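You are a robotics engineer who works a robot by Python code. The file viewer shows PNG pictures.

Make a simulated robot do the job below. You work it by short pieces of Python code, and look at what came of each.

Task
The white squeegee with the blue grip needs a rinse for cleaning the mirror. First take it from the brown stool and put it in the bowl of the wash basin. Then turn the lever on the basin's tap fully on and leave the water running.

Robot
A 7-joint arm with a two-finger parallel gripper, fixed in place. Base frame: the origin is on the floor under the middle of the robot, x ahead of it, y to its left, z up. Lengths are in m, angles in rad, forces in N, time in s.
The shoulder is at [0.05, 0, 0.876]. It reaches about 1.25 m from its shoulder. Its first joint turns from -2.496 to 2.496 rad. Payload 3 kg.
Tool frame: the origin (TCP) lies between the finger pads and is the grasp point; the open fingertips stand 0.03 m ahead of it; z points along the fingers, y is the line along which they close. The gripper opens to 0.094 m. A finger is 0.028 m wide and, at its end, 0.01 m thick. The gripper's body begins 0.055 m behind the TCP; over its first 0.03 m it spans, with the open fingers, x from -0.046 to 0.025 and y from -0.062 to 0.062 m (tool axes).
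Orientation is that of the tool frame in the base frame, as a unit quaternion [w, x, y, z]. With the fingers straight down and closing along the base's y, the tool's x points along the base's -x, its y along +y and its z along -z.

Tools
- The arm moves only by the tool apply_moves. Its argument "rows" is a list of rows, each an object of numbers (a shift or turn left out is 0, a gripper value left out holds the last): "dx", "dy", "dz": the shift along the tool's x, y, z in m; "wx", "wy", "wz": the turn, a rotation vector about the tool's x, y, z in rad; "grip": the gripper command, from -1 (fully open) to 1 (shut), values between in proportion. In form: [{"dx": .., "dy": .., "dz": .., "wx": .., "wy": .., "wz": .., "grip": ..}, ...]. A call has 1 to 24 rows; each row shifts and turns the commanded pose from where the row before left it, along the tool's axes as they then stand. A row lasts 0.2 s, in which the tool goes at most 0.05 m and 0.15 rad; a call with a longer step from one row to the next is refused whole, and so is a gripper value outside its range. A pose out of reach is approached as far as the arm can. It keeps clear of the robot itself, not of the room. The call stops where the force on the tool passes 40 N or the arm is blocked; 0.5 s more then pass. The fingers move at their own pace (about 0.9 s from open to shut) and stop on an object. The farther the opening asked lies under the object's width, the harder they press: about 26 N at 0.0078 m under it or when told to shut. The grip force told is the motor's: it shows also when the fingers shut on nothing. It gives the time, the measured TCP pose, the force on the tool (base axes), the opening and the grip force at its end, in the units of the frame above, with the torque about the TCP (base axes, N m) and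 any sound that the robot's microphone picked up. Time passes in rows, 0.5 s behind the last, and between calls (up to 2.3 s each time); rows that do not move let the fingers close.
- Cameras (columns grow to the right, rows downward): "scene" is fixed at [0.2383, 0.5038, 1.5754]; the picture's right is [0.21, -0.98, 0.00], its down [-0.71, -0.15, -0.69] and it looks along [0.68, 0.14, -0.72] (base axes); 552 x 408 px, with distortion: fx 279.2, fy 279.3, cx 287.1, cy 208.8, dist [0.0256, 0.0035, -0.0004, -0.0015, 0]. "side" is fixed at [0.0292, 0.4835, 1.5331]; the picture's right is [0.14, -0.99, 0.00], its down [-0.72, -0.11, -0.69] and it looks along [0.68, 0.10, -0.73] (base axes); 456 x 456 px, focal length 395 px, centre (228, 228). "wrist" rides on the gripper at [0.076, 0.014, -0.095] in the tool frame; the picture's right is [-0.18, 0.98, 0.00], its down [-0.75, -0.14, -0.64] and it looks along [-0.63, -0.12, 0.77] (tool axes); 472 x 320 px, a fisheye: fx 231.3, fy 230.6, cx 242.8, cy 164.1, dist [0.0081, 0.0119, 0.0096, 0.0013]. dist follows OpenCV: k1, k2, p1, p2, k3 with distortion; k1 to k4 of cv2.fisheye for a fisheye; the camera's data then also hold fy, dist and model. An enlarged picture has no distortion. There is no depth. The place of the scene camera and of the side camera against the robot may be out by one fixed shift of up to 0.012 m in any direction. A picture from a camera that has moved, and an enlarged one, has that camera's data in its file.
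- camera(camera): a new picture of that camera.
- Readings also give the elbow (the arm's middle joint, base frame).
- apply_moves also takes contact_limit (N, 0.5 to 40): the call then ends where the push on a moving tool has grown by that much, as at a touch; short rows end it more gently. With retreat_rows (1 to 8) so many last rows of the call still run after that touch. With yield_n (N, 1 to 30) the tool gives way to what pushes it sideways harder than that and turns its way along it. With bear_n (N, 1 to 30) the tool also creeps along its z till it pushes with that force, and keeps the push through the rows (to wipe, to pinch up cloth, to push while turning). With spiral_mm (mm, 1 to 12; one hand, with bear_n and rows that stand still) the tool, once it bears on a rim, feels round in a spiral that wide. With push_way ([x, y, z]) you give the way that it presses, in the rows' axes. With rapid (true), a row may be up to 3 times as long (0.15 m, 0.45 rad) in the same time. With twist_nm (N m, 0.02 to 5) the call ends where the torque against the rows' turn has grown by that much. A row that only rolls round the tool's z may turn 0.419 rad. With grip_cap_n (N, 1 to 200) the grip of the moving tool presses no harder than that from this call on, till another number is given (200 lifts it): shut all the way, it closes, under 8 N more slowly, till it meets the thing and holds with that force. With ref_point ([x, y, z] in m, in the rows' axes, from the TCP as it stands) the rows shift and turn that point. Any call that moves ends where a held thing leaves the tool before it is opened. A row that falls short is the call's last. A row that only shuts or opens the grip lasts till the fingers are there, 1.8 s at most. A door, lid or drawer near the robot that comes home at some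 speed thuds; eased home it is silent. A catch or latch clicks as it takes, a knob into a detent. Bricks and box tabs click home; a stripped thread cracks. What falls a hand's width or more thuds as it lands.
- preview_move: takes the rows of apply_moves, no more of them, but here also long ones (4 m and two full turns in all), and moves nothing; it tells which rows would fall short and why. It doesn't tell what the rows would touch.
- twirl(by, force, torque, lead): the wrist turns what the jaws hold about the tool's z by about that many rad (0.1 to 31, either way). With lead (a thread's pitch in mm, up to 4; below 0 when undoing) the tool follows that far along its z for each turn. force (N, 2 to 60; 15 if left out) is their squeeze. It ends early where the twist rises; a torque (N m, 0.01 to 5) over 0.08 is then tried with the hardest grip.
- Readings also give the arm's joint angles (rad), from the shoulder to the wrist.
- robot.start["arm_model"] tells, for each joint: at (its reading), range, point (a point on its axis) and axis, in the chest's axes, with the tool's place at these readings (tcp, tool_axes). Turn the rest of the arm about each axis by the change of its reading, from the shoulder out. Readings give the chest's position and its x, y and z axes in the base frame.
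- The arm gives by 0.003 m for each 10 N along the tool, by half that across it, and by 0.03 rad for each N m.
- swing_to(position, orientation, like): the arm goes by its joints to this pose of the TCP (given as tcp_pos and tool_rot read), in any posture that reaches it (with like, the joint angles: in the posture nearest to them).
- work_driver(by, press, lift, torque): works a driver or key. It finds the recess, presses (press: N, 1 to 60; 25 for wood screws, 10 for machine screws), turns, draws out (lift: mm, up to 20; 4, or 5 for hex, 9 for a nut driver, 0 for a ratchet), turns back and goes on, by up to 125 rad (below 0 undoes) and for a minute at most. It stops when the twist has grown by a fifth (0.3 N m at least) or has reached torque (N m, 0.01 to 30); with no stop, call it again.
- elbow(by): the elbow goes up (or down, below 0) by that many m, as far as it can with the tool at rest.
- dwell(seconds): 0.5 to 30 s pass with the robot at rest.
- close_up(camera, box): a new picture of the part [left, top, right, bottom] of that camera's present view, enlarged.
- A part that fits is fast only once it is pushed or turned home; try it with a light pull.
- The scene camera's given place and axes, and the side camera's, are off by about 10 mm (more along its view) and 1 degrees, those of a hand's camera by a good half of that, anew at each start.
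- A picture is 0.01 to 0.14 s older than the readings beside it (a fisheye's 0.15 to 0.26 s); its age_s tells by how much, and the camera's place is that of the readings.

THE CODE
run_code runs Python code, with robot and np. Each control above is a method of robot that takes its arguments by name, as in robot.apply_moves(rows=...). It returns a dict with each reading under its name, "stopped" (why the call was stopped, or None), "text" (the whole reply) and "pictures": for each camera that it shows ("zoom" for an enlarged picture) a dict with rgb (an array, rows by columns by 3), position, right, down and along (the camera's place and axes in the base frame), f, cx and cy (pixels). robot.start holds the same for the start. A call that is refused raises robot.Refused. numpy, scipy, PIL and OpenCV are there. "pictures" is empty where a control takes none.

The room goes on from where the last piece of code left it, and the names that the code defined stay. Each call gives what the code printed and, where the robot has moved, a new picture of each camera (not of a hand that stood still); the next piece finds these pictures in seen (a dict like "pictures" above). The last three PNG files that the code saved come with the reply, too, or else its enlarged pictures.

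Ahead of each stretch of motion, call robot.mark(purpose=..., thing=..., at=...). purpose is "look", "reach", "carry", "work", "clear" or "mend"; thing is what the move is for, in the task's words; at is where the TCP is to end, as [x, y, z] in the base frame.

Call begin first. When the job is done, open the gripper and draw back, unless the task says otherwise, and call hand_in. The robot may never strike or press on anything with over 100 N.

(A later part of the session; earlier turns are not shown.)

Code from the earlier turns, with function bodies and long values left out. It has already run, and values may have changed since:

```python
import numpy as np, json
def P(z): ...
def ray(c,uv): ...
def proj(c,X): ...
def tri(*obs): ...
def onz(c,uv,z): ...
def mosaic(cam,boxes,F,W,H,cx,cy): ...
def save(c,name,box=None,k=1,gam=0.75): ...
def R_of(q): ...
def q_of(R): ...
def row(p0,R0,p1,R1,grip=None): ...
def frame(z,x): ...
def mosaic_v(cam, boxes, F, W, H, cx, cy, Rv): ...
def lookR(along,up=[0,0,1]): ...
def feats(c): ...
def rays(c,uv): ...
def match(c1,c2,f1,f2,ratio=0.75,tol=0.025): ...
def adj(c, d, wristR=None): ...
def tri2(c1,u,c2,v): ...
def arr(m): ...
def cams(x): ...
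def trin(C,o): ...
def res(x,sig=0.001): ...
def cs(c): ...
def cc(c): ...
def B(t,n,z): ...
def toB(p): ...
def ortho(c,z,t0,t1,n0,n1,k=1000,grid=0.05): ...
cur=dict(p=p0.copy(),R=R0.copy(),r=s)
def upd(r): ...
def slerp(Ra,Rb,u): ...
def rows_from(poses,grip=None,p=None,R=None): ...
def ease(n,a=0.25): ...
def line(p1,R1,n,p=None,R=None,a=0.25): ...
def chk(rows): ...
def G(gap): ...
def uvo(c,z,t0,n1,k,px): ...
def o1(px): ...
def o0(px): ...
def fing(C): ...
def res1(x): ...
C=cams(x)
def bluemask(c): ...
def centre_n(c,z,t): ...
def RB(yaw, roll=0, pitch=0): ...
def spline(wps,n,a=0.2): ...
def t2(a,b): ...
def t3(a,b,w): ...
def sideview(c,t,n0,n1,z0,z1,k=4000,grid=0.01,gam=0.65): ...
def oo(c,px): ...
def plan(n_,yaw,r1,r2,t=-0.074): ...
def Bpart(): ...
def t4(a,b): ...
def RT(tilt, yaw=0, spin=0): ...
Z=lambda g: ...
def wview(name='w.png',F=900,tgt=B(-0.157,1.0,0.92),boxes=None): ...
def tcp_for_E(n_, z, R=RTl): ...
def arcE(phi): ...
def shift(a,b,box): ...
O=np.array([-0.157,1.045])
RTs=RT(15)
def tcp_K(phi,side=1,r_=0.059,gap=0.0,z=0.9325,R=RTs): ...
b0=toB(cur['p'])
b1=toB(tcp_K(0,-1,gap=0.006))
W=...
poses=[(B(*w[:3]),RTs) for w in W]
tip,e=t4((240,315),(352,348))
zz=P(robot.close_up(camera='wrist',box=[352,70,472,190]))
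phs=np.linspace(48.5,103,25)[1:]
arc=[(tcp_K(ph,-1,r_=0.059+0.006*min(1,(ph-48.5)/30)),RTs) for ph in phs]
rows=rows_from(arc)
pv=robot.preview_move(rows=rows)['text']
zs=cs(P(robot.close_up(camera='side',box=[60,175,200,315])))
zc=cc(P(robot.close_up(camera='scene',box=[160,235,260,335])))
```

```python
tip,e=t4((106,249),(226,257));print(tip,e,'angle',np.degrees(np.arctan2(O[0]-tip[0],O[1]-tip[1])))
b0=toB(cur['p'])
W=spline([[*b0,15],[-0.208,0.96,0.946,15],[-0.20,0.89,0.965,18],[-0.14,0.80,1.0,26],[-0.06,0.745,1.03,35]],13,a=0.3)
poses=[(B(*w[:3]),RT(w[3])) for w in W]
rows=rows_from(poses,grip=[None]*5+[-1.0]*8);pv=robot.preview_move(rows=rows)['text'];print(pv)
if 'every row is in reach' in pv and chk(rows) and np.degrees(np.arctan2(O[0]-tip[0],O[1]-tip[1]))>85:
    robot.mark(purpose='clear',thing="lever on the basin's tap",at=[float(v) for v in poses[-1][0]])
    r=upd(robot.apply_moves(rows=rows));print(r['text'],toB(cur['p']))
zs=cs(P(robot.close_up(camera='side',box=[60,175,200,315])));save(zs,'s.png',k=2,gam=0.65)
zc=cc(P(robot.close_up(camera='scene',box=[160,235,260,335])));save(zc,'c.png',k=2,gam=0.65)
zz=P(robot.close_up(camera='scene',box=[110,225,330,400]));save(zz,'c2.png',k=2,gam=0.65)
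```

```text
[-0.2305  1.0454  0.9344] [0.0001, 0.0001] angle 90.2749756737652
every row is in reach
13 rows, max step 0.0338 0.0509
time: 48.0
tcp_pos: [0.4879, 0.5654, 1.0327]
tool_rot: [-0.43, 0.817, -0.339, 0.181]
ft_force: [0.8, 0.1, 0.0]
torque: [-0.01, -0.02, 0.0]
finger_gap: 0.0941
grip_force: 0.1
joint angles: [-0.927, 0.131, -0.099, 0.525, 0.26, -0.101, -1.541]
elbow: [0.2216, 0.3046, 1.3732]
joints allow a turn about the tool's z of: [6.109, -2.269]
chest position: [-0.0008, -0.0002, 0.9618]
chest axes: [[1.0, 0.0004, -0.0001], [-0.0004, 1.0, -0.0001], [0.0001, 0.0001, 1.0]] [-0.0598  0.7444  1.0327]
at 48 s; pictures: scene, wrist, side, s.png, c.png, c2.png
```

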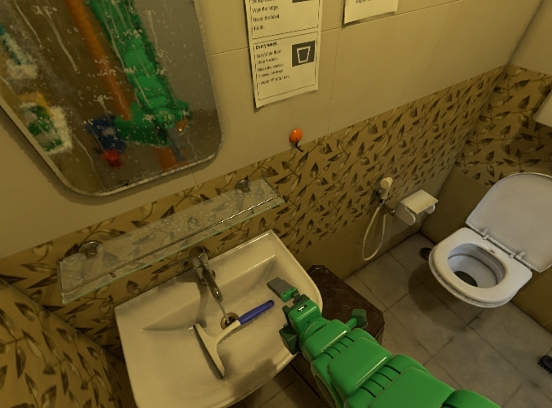

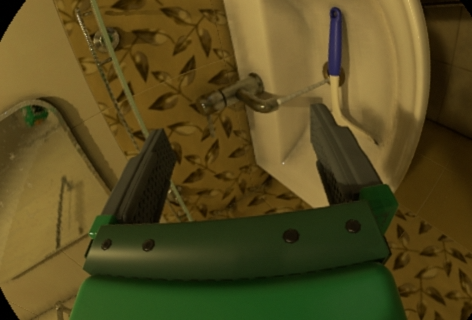

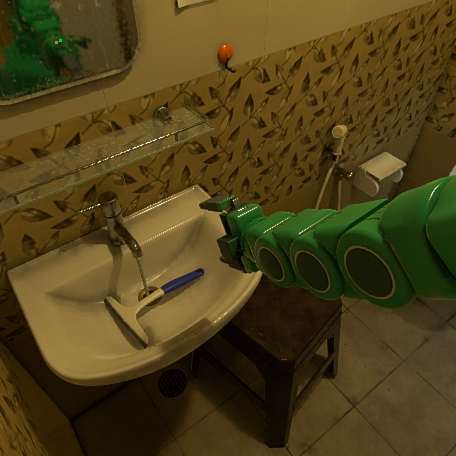

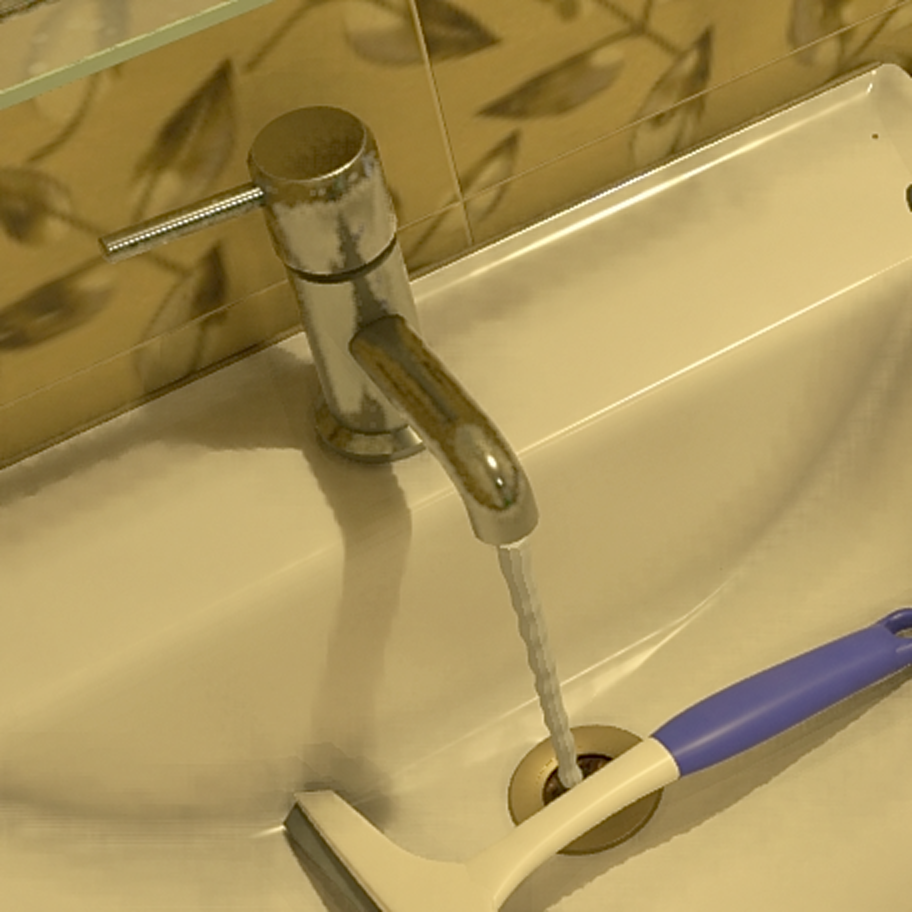

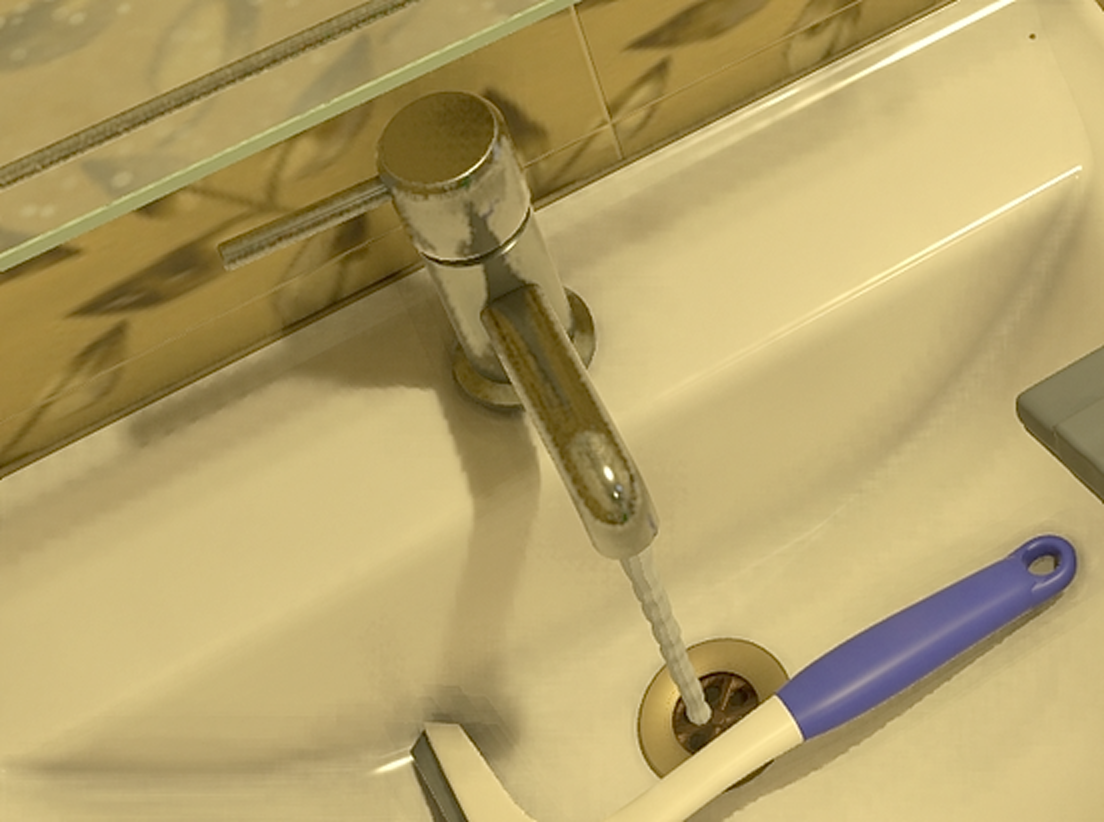

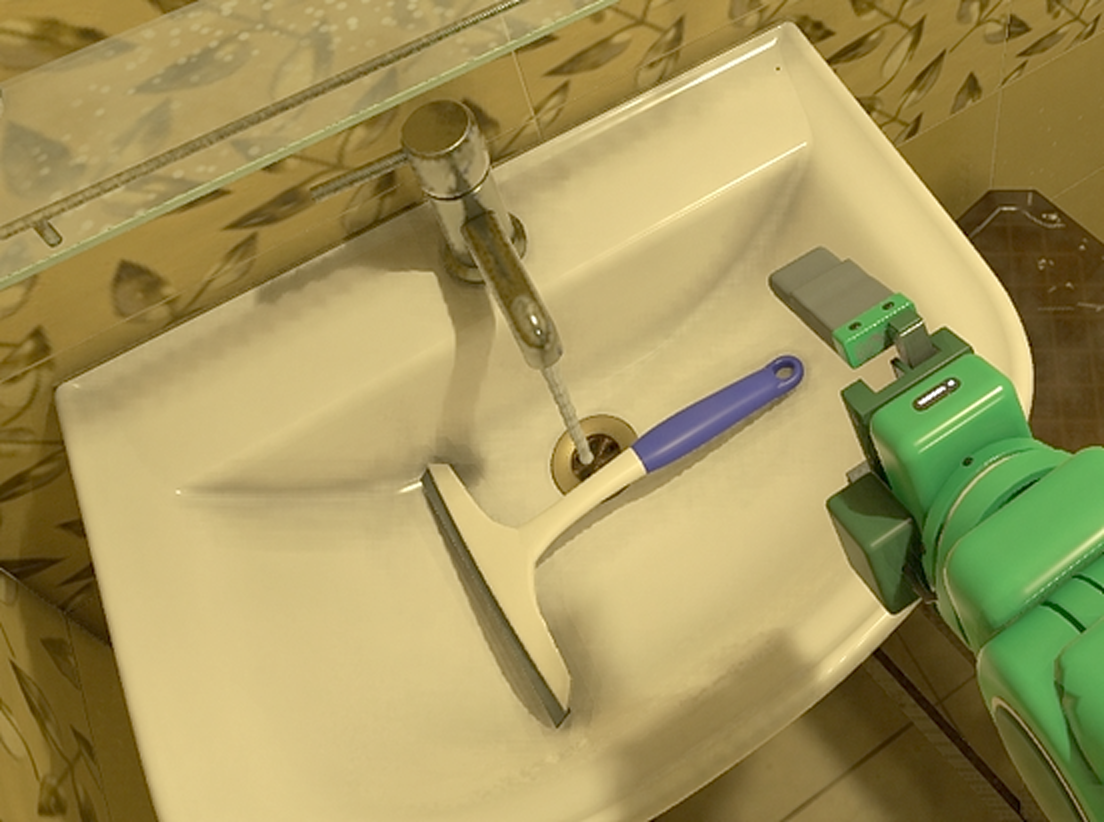

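Request:
hand_in()

```text
Handed in.
```

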